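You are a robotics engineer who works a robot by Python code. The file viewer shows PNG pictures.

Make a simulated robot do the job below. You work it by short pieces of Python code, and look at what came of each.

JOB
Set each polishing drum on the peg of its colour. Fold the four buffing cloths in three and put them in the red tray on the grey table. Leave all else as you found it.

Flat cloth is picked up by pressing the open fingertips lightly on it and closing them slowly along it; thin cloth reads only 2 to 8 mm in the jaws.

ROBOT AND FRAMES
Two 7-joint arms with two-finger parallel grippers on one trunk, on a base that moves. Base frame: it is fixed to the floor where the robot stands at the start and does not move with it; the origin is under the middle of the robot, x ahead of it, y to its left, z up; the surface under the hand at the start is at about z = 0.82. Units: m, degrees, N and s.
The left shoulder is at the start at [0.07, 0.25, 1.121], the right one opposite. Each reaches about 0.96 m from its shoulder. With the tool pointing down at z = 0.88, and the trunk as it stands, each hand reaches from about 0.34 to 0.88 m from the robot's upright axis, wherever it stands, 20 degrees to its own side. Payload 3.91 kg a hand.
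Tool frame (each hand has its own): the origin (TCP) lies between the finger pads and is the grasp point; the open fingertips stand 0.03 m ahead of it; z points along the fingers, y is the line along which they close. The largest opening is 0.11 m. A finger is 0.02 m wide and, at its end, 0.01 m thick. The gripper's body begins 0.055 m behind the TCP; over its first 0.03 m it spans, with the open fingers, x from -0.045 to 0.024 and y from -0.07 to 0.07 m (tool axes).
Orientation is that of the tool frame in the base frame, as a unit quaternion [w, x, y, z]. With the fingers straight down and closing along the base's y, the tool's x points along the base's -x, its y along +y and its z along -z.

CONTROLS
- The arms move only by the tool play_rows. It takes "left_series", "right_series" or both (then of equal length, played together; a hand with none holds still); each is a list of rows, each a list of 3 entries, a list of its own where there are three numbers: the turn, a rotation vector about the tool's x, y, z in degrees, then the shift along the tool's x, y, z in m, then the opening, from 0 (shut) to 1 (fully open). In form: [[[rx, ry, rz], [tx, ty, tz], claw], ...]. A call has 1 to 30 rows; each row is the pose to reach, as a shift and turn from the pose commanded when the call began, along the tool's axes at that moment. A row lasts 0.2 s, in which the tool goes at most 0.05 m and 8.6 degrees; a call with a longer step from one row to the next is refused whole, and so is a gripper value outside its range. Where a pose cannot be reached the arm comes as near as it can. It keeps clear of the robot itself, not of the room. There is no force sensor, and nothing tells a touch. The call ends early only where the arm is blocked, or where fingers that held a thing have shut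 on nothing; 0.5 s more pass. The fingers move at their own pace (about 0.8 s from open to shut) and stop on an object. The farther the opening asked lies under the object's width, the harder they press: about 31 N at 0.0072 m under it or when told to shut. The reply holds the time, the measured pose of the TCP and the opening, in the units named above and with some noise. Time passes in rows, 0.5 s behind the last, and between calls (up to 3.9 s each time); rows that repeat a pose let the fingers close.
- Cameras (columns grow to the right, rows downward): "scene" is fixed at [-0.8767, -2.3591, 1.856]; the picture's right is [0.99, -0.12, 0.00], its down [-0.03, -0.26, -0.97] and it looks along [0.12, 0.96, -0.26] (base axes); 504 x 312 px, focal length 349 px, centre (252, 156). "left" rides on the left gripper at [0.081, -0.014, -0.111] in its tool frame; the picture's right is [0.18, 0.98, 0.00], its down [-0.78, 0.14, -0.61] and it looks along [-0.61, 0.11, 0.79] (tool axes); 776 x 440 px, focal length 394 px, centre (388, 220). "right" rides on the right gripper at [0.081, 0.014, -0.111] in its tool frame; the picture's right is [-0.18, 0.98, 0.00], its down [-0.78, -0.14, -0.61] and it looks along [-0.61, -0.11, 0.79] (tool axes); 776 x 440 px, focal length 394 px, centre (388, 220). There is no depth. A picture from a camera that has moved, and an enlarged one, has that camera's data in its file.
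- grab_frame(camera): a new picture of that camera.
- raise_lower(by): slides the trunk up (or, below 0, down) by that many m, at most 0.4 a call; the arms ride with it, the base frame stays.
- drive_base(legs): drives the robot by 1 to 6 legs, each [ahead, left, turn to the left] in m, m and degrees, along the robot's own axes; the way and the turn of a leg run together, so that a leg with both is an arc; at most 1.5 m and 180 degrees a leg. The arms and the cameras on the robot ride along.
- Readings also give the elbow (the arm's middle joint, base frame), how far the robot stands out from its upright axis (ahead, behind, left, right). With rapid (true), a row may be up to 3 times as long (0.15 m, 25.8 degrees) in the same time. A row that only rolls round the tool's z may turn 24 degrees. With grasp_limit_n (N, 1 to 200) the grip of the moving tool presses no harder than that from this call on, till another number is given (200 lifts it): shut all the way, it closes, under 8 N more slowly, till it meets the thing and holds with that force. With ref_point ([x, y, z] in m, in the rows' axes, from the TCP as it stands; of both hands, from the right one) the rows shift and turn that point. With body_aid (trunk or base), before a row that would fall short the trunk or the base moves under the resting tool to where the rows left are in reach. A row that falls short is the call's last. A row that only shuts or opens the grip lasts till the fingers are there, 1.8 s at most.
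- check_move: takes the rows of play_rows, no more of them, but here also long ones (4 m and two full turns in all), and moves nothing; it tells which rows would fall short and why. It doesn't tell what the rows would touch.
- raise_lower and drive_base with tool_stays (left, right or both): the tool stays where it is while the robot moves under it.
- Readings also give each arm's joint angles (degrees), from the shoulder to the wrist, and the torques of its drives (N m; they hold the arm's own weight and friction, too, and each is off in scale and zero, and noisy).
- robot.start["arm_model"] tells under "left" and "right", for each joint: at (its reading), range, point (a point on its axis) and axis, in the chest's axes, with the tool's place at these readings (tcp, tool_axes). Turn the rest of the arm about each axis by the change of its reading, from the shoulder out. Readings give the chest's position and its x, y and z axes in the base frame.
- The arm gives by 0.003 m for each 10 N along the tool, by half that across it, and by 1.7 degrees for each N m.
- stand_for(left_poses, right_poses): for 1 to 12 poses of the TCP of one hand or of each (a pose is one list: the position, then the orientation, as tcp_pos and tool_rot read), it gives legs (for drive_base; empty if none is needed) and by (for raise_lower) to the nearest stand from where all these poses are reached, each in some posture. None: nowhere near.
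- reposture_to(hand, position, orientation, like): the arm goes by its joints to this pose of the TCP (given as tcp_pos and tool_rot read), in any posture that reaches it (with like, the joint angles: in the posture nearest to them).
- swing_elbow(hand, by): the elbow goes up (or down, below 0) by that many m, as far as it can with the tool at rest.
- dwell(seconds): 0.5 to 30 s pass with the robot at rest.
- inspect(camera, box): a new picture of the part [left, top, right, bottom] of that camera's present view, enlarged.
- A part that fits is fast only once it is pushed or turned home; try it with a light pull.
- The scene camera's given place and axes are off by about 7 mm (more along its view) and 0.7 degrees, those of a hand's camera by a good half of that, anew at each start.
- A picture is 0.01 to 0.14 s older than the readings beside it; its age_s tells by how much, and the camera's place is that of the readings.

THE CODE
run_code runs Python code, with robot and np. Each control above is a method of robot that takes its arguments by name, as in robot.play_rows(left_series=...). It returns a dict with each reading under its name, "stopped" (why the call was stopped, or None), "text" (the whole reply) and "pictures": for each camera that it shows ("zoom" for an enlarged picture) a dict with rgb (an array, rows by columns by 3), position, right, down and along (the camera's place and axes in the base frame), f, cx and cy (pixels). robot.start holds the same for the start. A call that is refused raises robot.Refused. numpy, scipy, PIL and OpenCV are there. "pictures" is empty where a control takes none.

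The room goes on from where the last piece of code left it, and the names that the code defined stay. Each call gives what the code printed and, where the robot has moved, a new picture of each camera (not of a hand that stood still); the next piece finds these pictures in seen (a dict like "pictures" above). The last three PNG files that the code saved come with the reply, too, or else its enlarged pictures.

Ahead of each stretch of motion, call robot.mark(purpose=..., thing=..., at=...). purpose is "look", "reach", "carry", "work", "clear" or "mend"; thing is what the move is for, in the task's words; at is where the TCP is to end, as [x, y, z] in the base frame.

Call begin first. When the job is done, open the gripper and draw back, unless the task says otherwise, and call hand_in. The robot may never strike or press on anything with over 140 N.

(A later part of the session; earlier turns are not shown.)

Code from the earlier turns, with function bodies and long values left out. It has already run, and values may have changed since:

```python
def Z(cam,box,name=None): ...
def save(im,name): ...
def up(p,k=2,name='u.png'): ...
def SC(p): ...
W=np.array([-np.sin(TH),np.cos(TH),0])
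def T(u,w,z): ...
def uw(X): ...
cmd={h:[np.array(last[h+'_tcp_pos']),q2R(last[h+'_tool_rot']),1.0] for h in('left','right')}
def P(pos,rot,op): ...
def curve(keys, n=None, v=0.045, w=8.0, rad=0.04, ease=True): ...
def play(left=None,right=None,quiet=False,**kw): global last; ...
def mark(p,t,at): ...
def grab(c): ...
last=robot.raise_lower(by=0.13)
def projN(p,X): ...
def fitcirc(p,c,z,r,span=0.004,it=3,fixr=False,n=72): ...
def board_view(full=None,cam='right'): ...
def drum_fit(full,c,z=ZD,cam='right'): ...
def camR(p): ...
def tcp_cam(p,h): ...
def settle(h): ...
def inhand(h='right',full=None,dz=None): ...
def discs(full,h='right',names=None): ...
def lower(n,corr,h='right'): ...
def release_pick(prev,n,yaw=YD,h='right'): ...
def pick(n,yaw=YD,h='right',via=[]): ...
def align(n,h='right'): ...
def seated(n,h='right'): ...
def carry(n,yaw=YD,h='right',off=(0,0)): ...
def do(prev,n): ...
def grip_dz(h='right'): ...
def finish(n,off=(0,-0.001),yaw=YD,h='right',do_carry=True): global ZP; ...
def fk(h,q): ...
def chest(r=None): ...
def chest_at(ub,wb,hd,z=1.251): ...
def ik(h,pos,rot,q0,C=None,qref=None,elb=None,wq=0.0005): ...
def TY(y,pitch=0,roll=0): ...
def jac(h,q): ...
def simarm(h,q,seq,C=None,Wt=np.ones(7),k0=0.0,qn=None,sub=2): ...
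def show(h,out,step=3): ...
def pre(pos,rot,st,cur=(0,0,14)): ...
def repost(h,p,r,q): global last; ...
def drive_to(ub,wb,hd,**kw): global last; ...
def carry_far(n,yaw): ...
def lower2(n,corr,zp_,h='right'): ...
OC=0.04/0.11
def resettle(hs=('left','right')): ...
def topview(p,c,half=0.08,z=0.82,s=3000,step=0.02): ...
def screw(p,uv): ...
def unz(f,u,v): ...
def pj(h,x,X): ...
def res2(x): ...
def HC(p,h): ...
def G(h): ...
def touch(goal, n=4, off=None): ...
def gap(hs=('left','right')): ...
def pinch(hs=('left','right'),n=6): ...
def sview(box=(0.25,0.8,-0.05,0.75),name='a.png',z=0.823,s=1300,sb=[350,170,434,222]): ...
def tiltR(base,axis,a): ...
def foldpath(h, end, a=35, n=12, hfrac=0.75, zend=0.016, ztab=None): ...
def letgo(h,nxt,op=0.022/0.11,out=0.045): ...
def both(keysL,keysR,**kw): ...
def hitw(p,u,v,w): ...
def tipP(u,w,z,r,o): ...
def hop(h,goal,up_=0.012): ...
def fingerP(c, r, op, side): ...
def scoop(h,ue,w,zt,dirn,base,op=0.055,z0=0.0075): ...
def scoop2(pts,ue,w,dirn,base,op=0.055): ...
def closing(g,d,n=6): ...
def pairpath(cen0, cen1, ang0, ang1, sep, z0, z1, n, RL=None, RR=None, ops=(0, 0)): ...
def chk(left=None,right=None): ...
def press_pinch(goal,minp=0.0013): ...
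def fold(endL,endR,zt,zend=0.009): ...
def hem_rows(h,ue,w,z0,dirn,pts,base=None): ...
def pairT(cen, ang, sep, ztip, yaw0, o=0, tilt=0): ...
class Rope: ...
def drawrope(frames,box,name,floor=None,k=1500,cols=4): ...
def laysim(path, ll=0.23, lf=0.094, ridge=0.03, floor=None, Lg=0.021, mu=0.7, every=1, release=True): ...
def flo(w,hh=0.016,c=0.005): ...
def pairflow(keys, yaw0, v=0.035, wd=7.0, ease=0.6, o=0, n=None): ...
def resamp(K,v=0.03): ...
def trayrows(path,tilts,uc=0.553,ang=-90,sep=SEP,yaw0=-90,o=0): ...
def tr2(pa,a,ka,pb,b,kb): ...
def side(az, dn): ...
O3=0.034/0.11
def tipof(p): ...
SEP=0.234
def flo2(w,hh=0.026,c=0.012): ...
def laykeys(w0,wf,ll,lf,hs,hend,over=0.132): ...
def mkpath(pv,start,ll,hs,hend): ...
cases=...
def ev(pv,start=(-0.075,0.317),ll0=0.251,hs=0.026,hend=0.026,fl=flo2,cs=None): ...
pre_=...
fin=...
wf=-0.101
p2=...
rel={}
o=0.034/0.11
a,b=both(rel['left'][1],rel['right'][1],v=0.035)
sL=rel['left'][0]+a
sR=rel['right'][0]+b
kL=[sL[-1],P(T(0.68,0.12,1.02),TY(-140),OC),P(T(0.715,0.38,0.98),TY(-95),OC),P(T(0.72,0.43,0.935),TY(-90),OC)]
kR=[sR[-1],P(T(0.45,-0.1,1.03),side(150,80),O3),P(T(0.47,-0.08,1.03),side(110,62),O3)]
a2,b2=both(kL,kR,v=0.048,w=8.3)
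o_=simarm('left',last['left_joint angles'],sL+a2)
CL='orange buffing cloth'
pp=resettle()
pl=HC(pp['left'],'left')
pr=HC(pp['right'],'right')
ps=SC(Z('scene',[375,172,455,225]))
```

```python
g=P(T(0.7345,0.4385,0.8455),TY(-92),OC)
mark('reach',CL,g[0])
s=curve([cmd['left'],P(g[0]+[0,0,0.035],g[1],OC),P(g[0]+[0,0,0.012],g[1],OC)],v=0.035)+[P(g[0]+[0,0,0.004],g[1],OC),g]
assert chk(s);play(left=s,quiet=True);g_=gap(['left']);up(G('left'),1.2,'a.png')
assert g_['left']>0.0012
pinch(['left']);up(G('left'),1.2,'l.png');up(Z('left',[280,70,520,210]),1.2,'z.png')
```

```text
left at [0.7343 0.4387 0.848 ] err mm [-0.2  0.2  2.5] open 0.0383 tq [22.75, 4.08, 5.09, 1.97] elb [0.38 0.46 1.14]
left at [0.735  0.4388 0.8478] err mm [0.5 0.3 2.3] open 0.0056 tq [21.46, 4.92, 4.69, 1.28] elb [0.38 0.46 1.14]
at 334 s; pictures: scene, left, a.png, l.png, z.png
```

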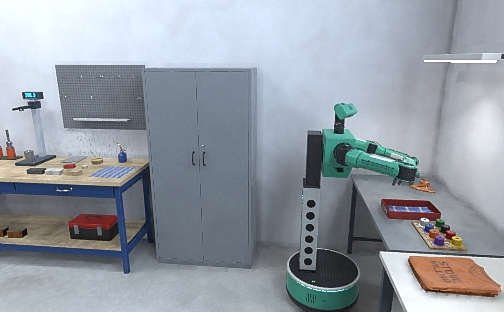

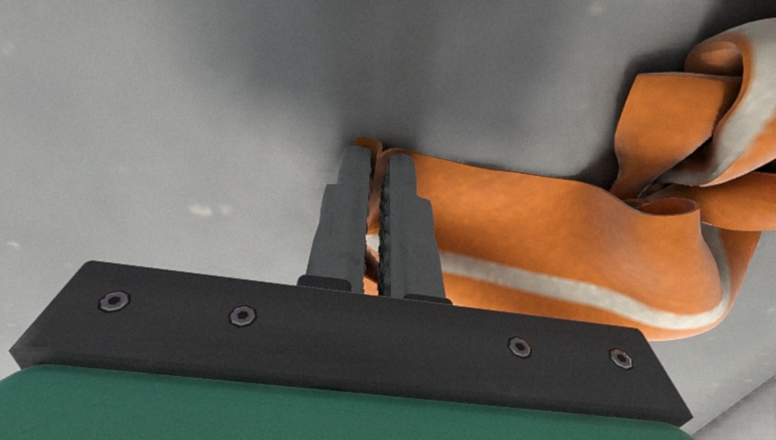

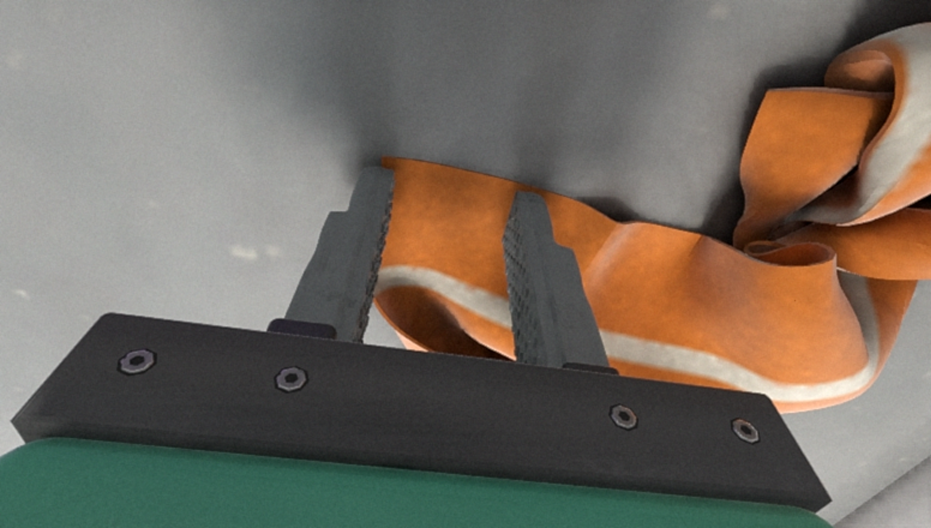

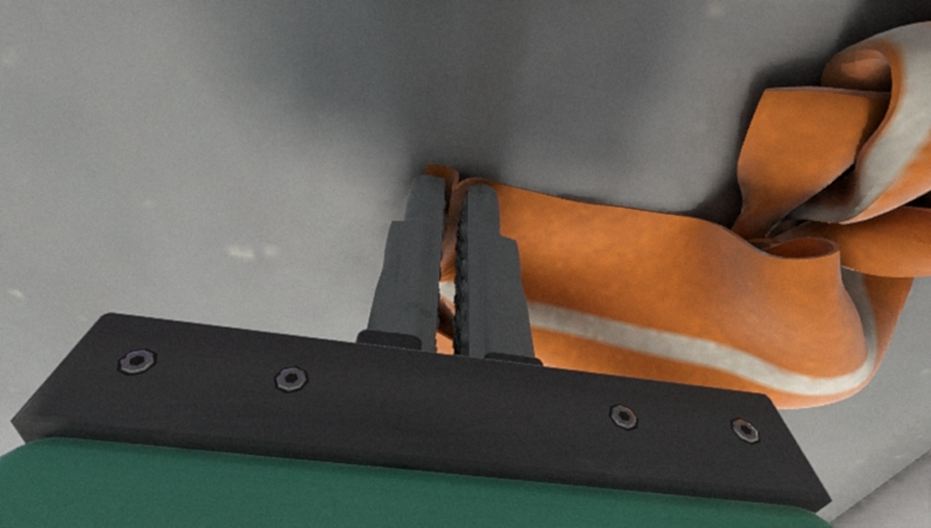

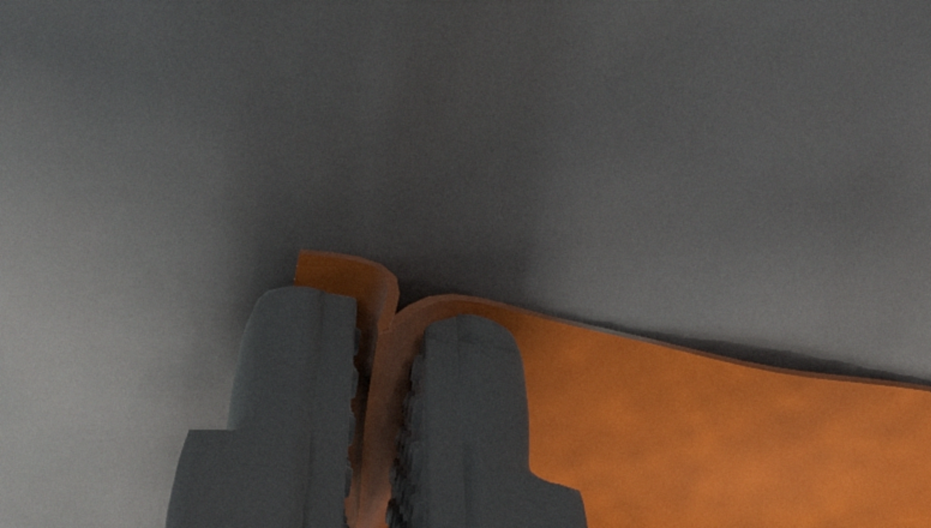

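```python
s=curve([cmd['left'],P(T(0.733,0.437,0.875),TY(-92),0),P(T(0.70,0.40,0.98),TY(-75),0),P(T(0.61,0.27,1.12),TY(-30),0),P(T(0.55,0.17,1.15),TY(0),0)],v=0.036)
assert chk(s);mark('work',CL,s[-1][0]);assert play(left=s,quiet=True);gap(['left'])
pl=G('left');pr=G('right');up(pl,1.5,'l.png');up(pr,1.5,'r.png');ps=SC(Z('scene',[365,155,445,211]));up(ps,2.5,'s.png')
```

```text
left at [0.5502 0.1705 1.1492] err mm [ 0.2  0.5 -0.8] open 0.0023 tq [22.02, 1.56, 9.98, 0.29] elb [0.37 0.49 1.26]
at 340 s; pictures: scene, left, l.png, r.png, s.png
```

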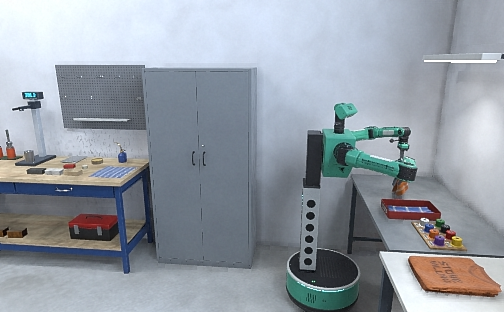

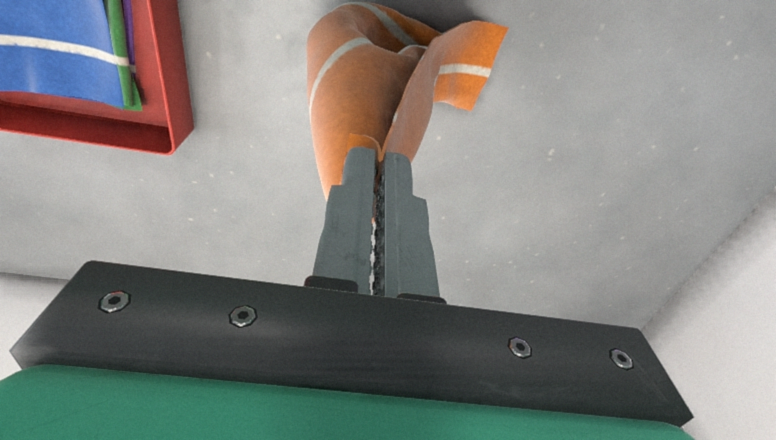

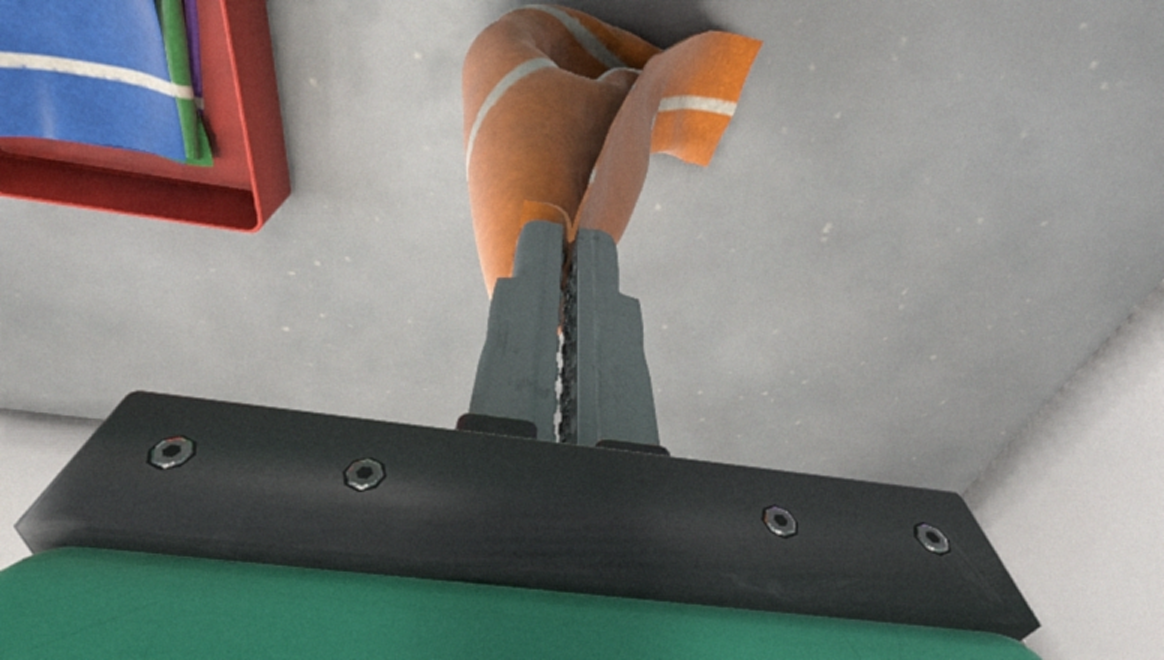

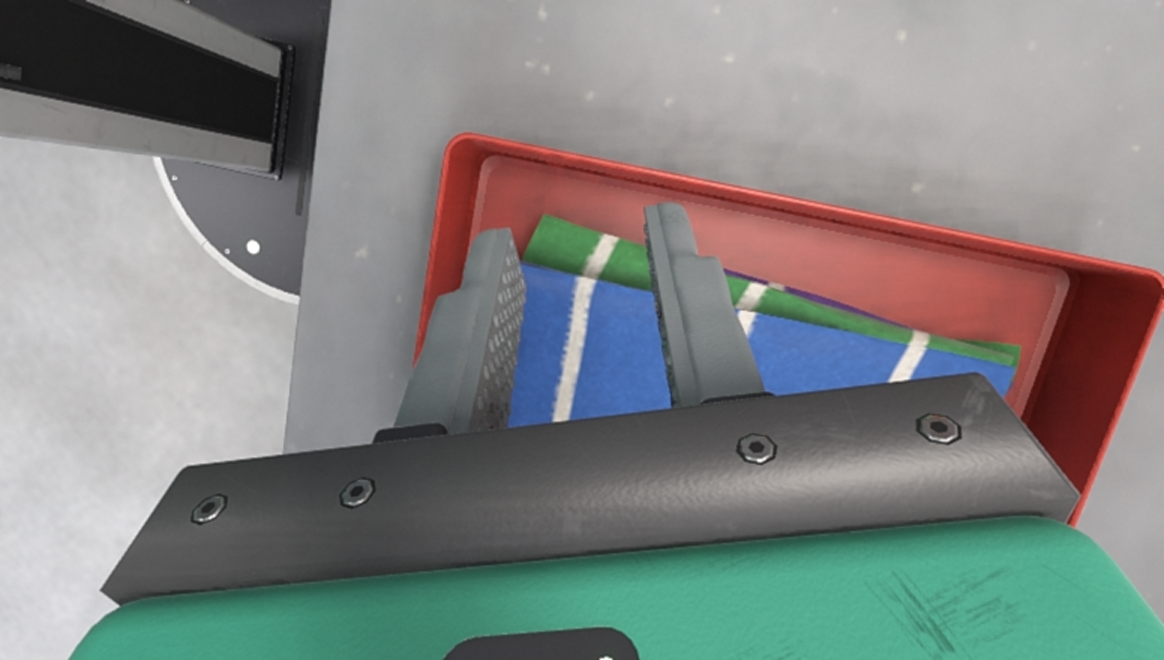

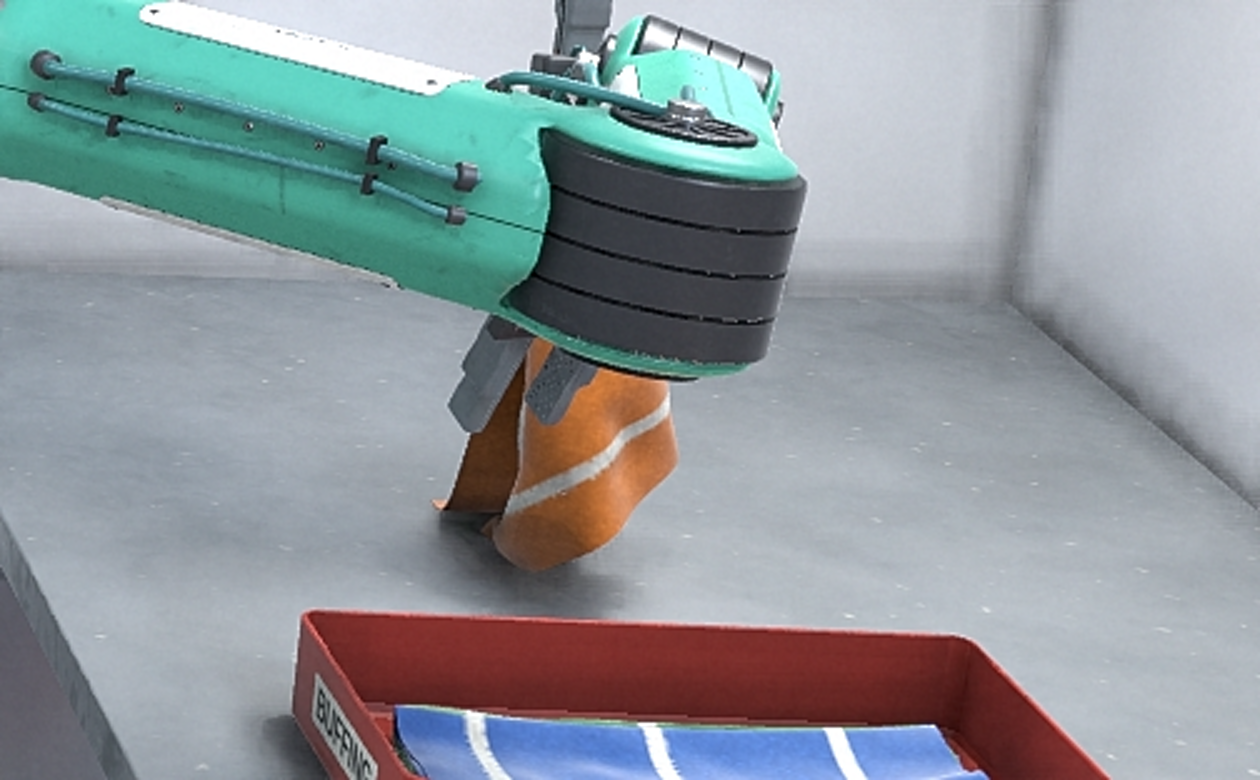

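```python
zs=SC(Z('scene',[386,176,418,200]));up(zs,2.5,'s.png')
zl=HC(Z('left',[280,0,540,260]),'left');up(zl,2,'l.png')
for a,b in[(678,462),(668,405),(535,570),(505,510),(435,503),(520,440)]:
    print((a,b),[np.round(uw(hitw(ps,a/2.5,b/2.5,w_)),3).tolist() for w_ in(0.12,0.17,0.22)])
```

```text
(678, 462) [[0.618, 0.12, 0.916], [0.635, 0.17, 0.899], [0.652, 0.22, 0.881]]
(668, 405) [[0.609, 0.12, 0.949], [0.626, 0.17, 0.932], [0.643, 0.22, 0.915]]
(535, 570) [[0.55, 0.12, 0.85], [0.565, 0.17, 0.831], [0.581, 0.22, 0.812]]
(505, 510) [[0.53, 0.12, 0.885], [0.546, 0.17, 0.866], [0.561, 0.22, 0.848]]
(435, 503) [[0.493, 0.12, 0.887], [0.507, 0.17, 0.869], [0.522, 0.22, 0.85]]
(520, 440) [[0.534, 0.12, 0.926], [0.549, 0.17, 0.908], [0.565, 0.22, 0.89]]
at 340 s; pictures: s.png, l.png
```

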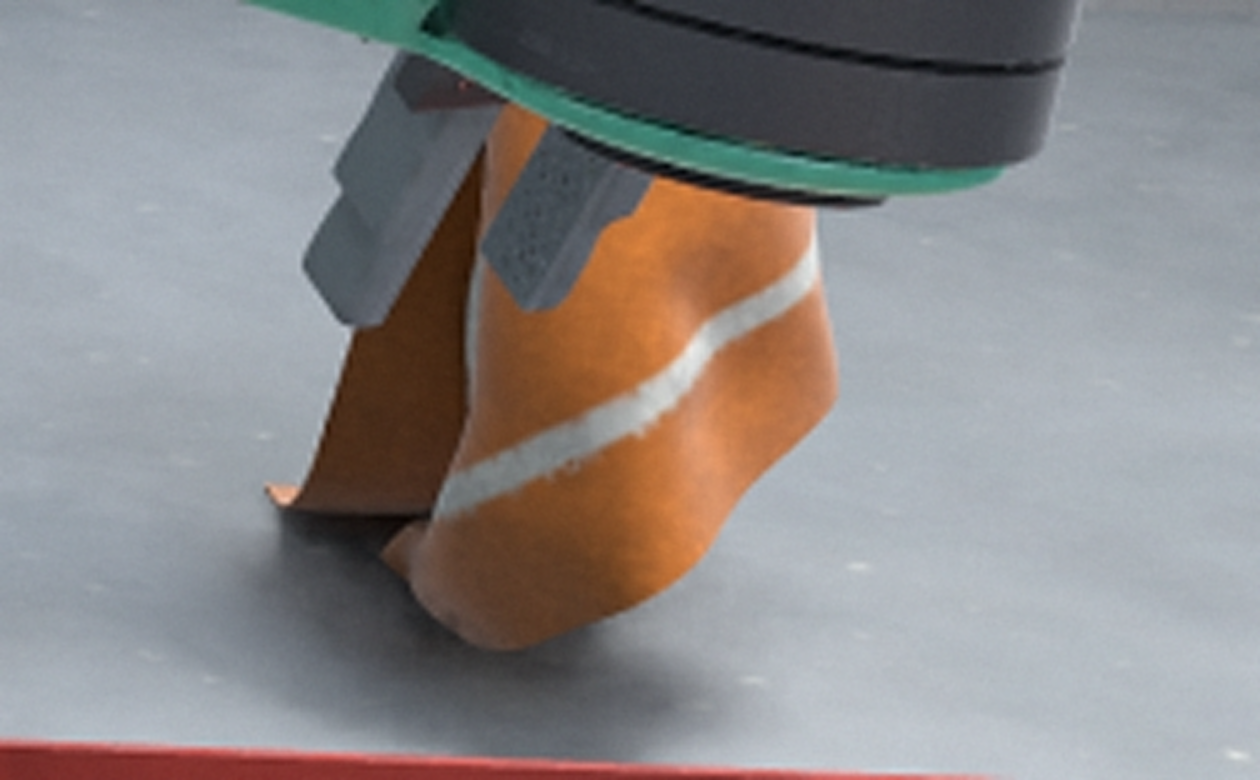

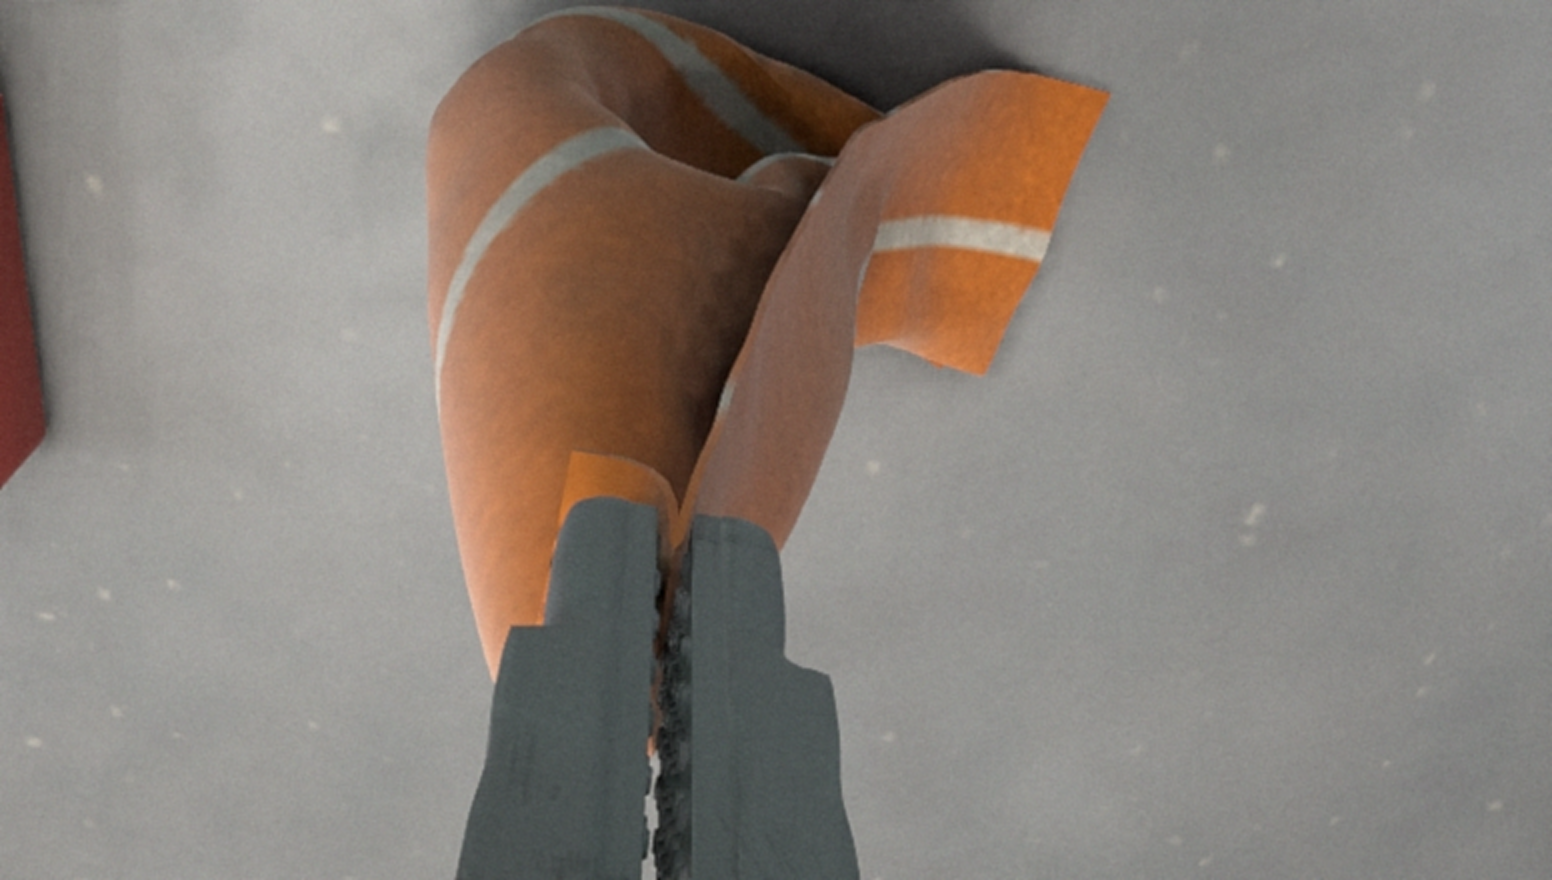

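```python
def trunk(by):
    global last
    last=robot.raise_lower(by=by);print(last['stopped'],last['chest position'])
    for h in('left','right'):
        tp,tr=tcp_cam(grab(h),h);cmd[h][0]=tp
mark('work',CL,cmd['left'][0]+[0,0,0.15]);trunk(0.15)
pl=G('left');up(pl,1.5,'l.png');ps=SC(Z('scene',[370,145,440,205]));up(ps,2.5,'s.png');print(tipof(cmd['left']))
```

```text
None [-0.0049, -0.0102, 1.4094]
[0.54994779 0.17023608 1.26910322]
at 345 s; pictures: scene, right, left, l.png, s.png
```

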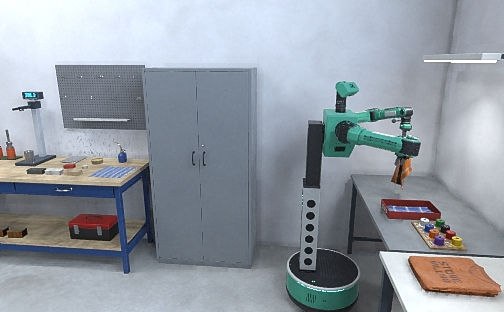

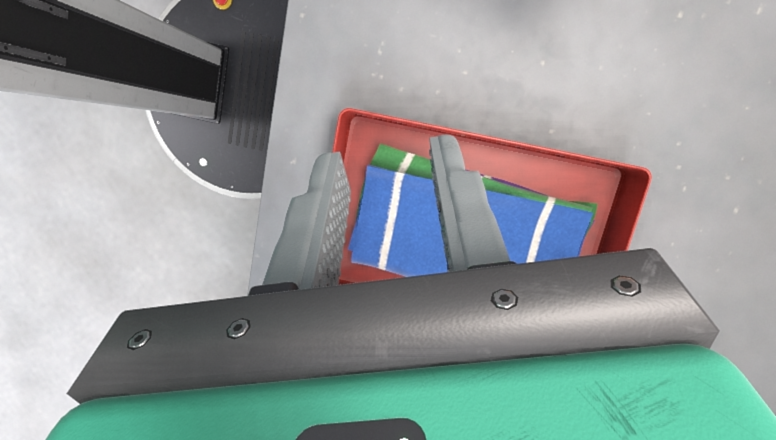

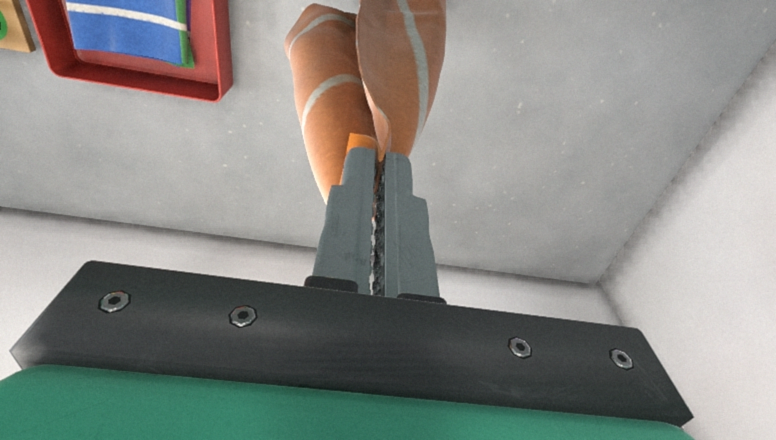

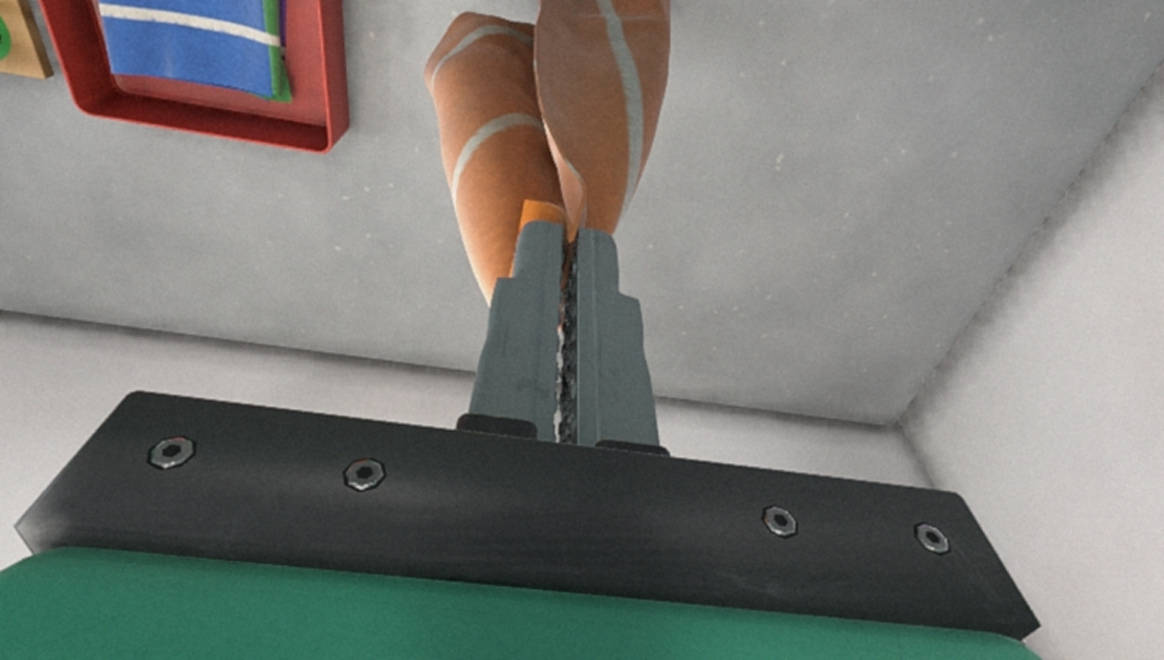

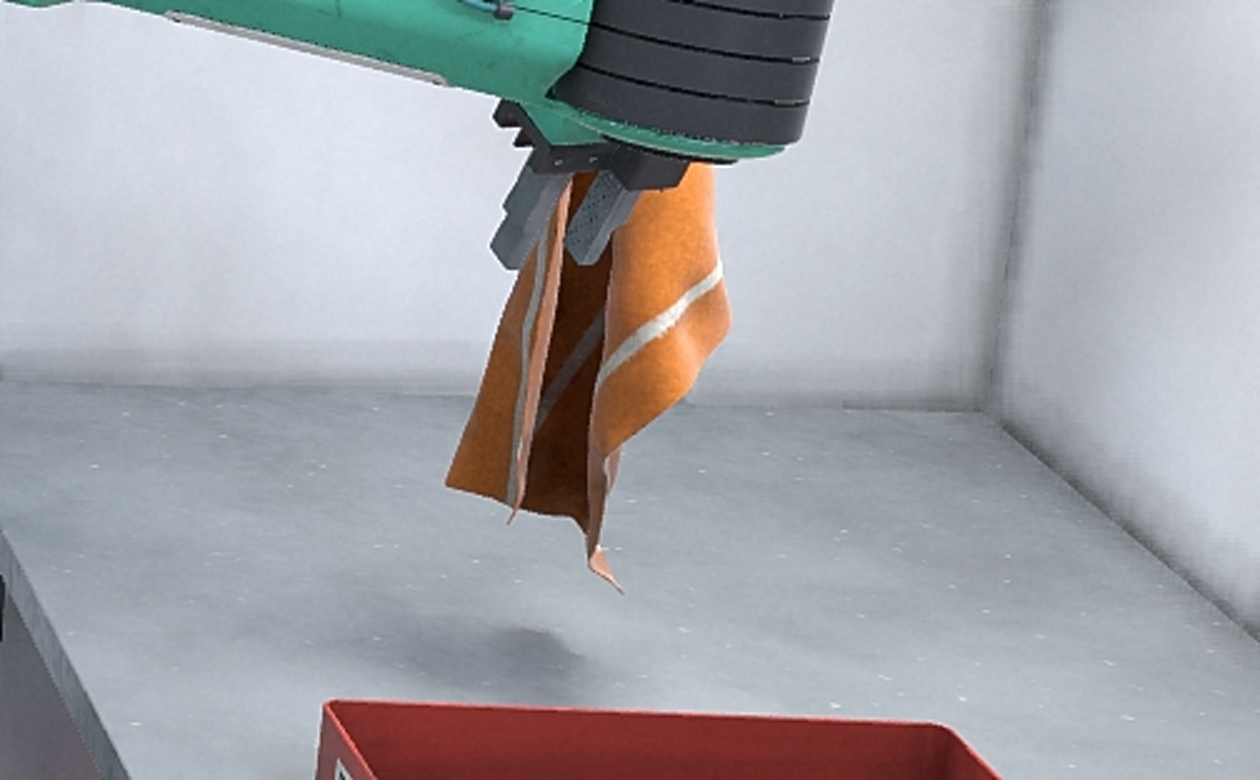

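```python
def rollrows(h,y0,y1,n):
    a=cmd[h];wt=np.ones(n);wt[[0,-1]]=0.45;wt[[1,-2]]=0.85
    return [P(a[0],TY(y0+(y1-y0)*t),a[2]) for t in np.cumsum(wt)/wt.sum()]
s=rollrows('left',0,-120,9);assert chk(s);mark('work',CL,s[-1][0]);assert play(left=s)
pl=G('left');up(pl,1.5,'l.png');ps=SC(Z('scene',[370,145,440,205]));up(ps,2.5,'s.png')
```

```text
left pos [0.5752 0.0322 1.3008] uw [0.5503 0.1704 1.3008] err mm [0.4 0.1 1.7] rot err [-0.04  0.11  0.01] open 0.0023 q [88.0, 41.3, -74.8, 106.3, 92.4, -103.7, -54.9] elb [0.4821, 0.383, 1.4051]
at 351 s; pictures: scene, left, l.png, s.png
```

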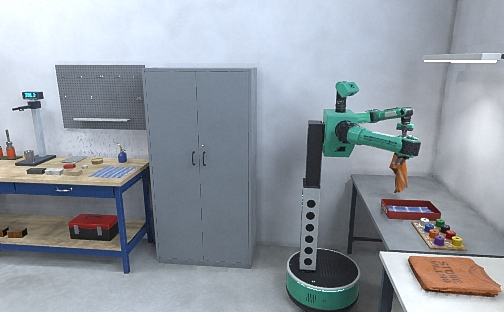

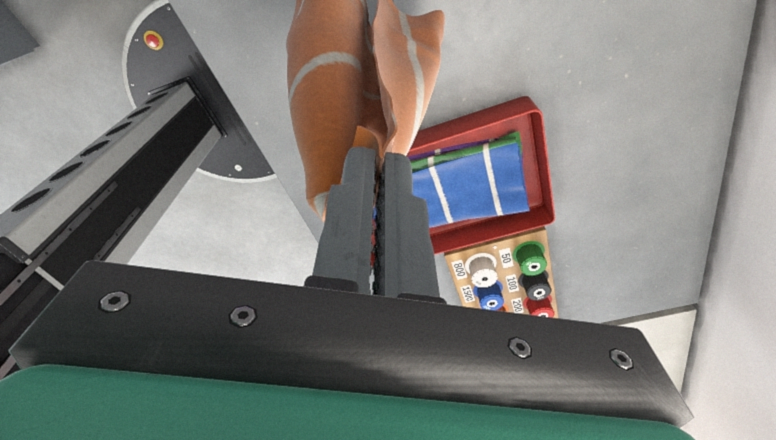

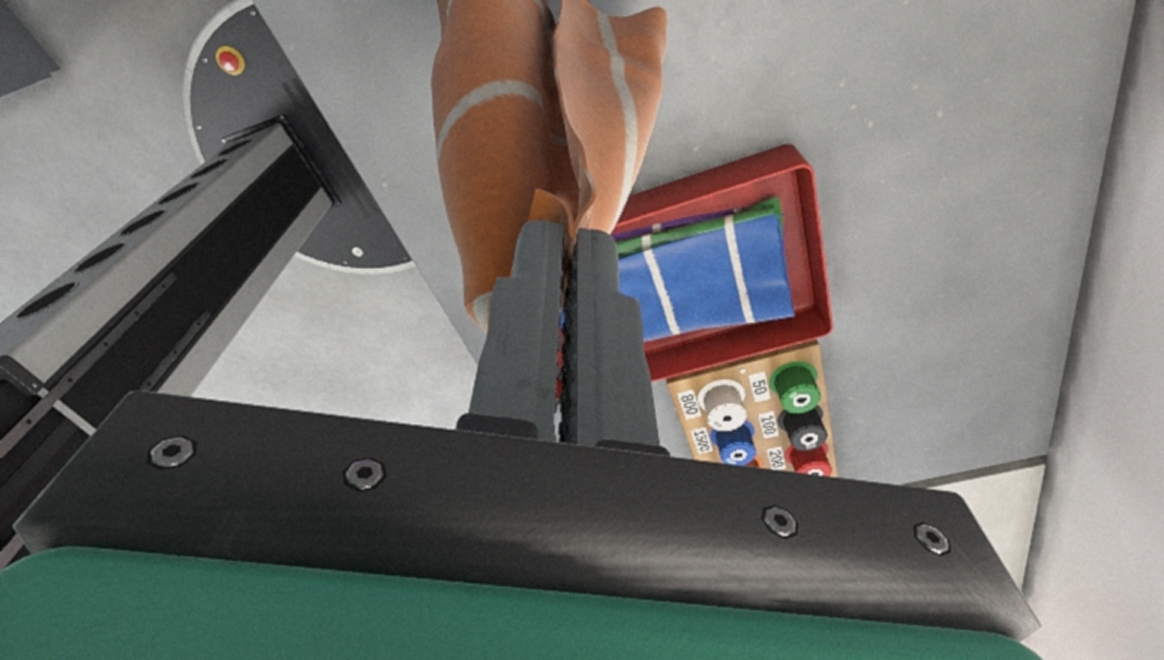

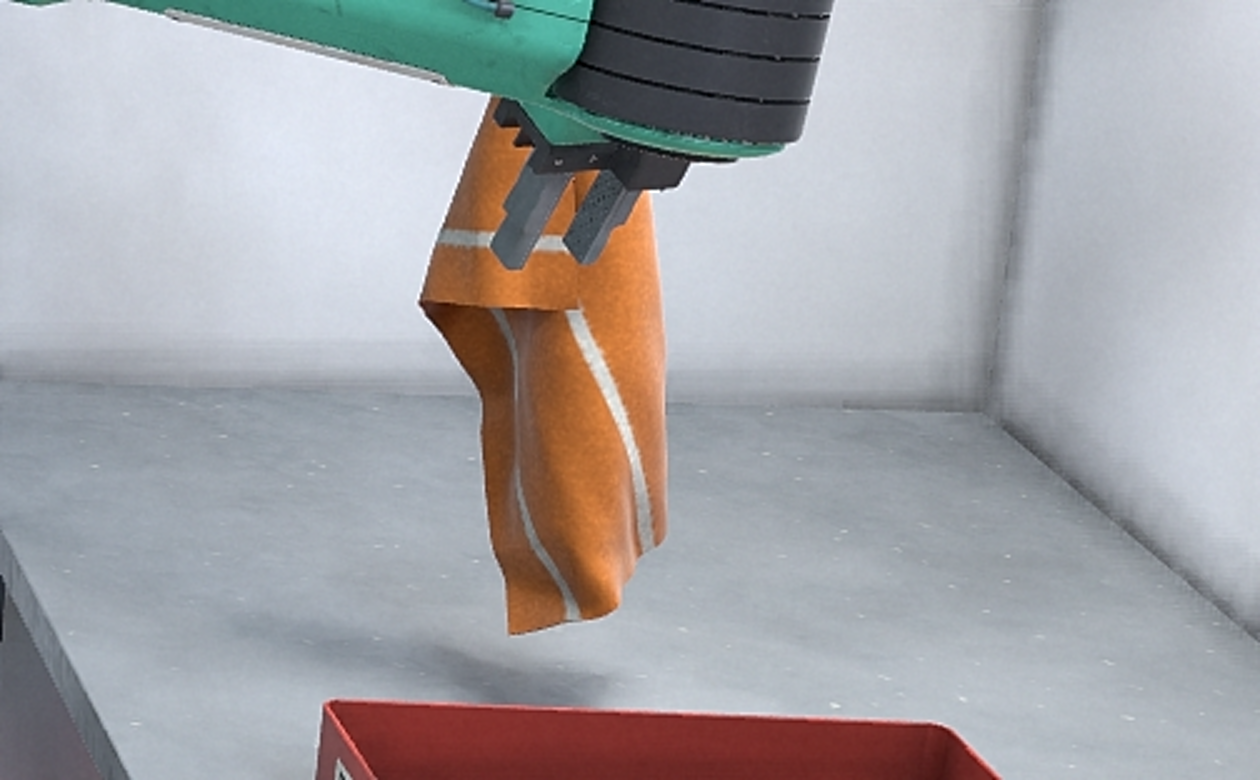

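```python
zs=SC(Z('scene',[384,158,416,184]));up(zs,2.5,'s.png')
pl=G('left');up(pl,1.5,'l.png');ps=SC(Z('scene',[370,145,440,205]));up(ps,2.5,'a.png')
```

```text
at 354 s; pictures: s.png, l.png, a.png
```

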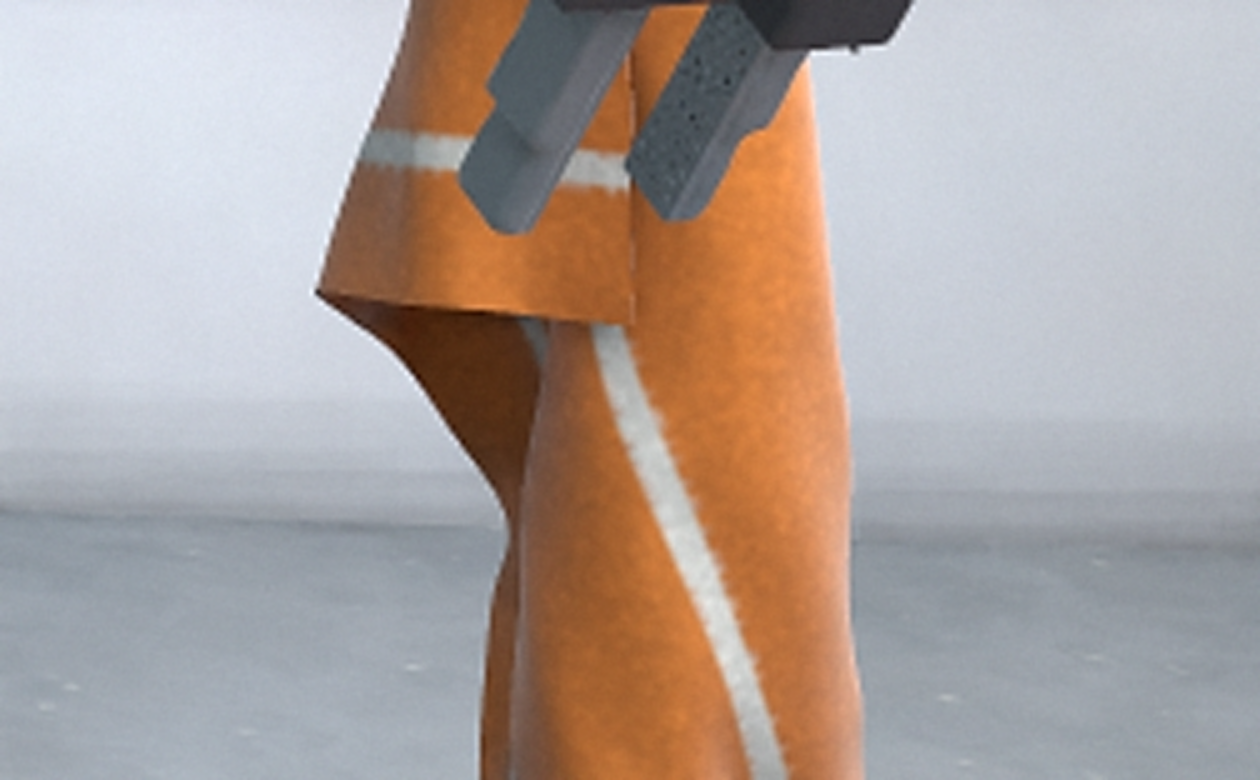

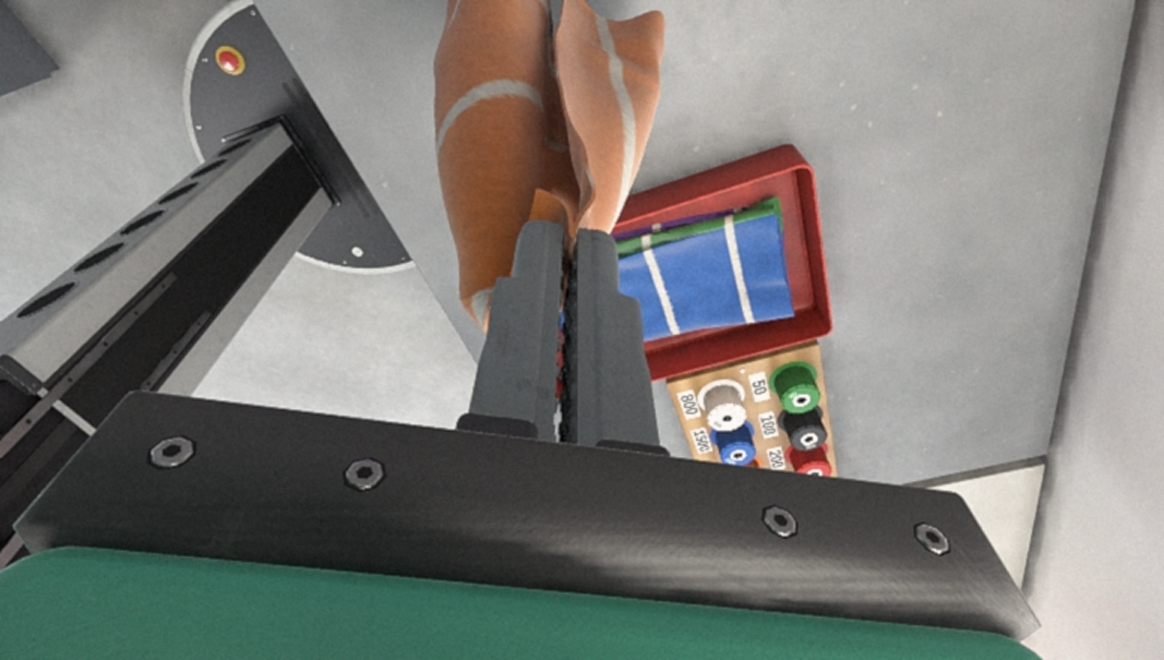

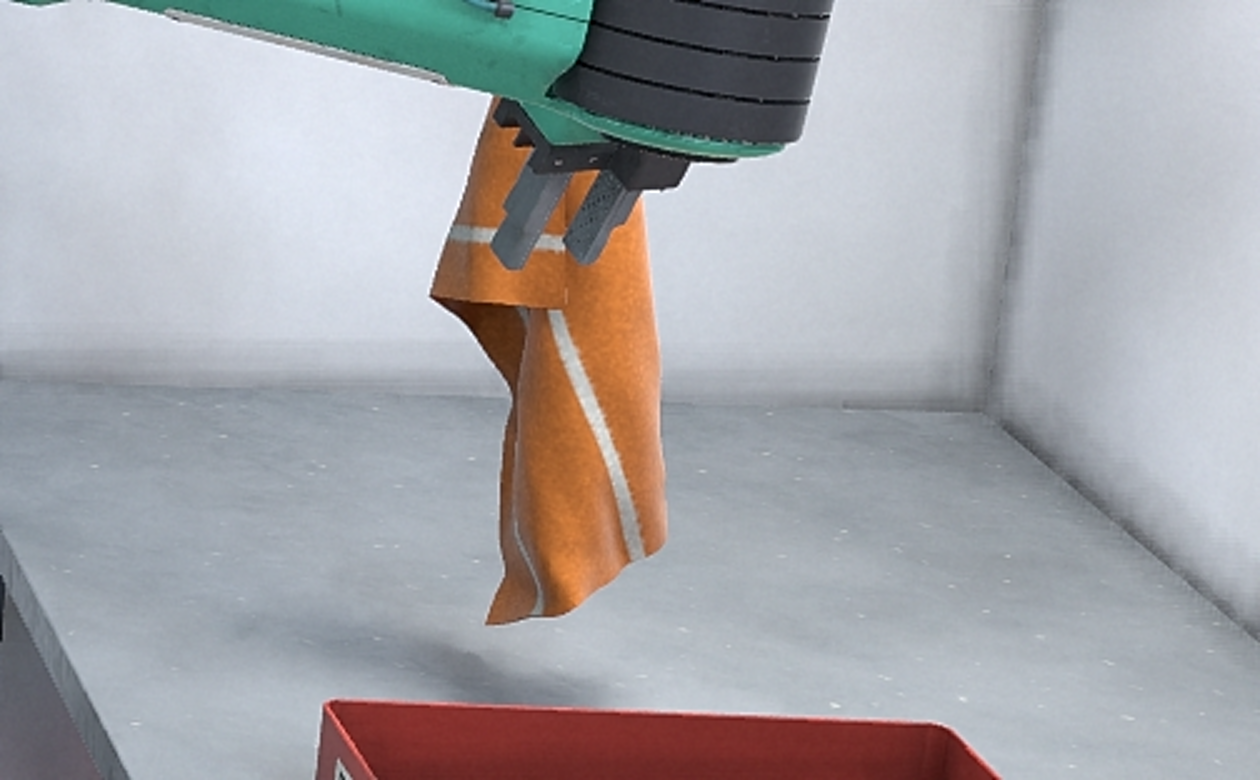

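```python
print(np.round(uw(hitw(zs,632/2.5,323/2.5,0.12)),3),np.round(uw(hitw(ps,500/2.5,625/2.5,0.15)),3))
sL=rollrows('left',-120,-228,11);a=sL[-1];sL+=[a,P(a[0]-[0,0,0.012],a[1],0),P(a[0]-[0,0,0.032],a[1],0),P(a[0]-[0,0,0.045],a[1],0)]
rg_=side(78,25);zt_=rg_.apply([0,0,1]);Gp=T(0.50,0.18,1.035)
sR=curve([cmd['right'],P(Gp-0.2*zt_,side(88,36),O3),P(Gp-0.145*zt_,rg_,O3)],n=len(sL))
show('right',simarm('right',last['right_joint angles'],sR),7);assert chk(sL,sR)
mark('reach',CL,Gp);assert play(left=sL,right=sR)
pp=resettle(['right']);pr=HC(pp['right'],'right');pl=G('left');up(pr,2,'r.png');up(pl,1.5,'l.png');ps=SC(Z('scene',[370,145,440,205]));up(ps,2.5,'s.png')
```

```text
[0.541 0.12  1.069] [0.533 0.15  0.861]
  r 0 [ 85  42 -94 114 -78  61 -41] elb [ 0.37 -0.51  1.38] err 0.0
  r 7 [ 73  41 -94 116 -88  37 -28] elb [ 0.36 -0.51  1.32] err 0.0
  r 14 [  56   35  -87  112 -122   20    0] elb [ 0.34 -0.47  1.22] err 0.0
  r 14 [  56   35  -87  112 -122   20    0] elb [ 0.34 -0.47  1.22] err 0.0
left pos [0.5753 0.0328 1.2553] uw [0.5503 0.171  1.2553] err mm [0.5 0.7 1.2] rot err [-0.14  0.22  0.15] open 0.0023 q [85.9, 42.3, -79.1, 107.3, 89.5, -98.6, -163.1] elb [0.4789, 0.3891, 1.392]
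right pos [ 0.47   -0.0645  1.0964] uw [0.4716 0.0511 1.0964] err mm [-1.1 -0.1  0.1] rot err [ 0.21 -0.11  0.09] open 0.0344 q [54.5, 35.0, -86.0, 112.8, -123.0, 20.7, -0.4] elb [0.2131, -0.5421, 1.2151]
right settled err mm [-0.2 -0.1 -0.3] rot [ 0.23 -0.11  0.12]
at 358 s; pictures: scene, right, left, r.png, l.png, s.png
```

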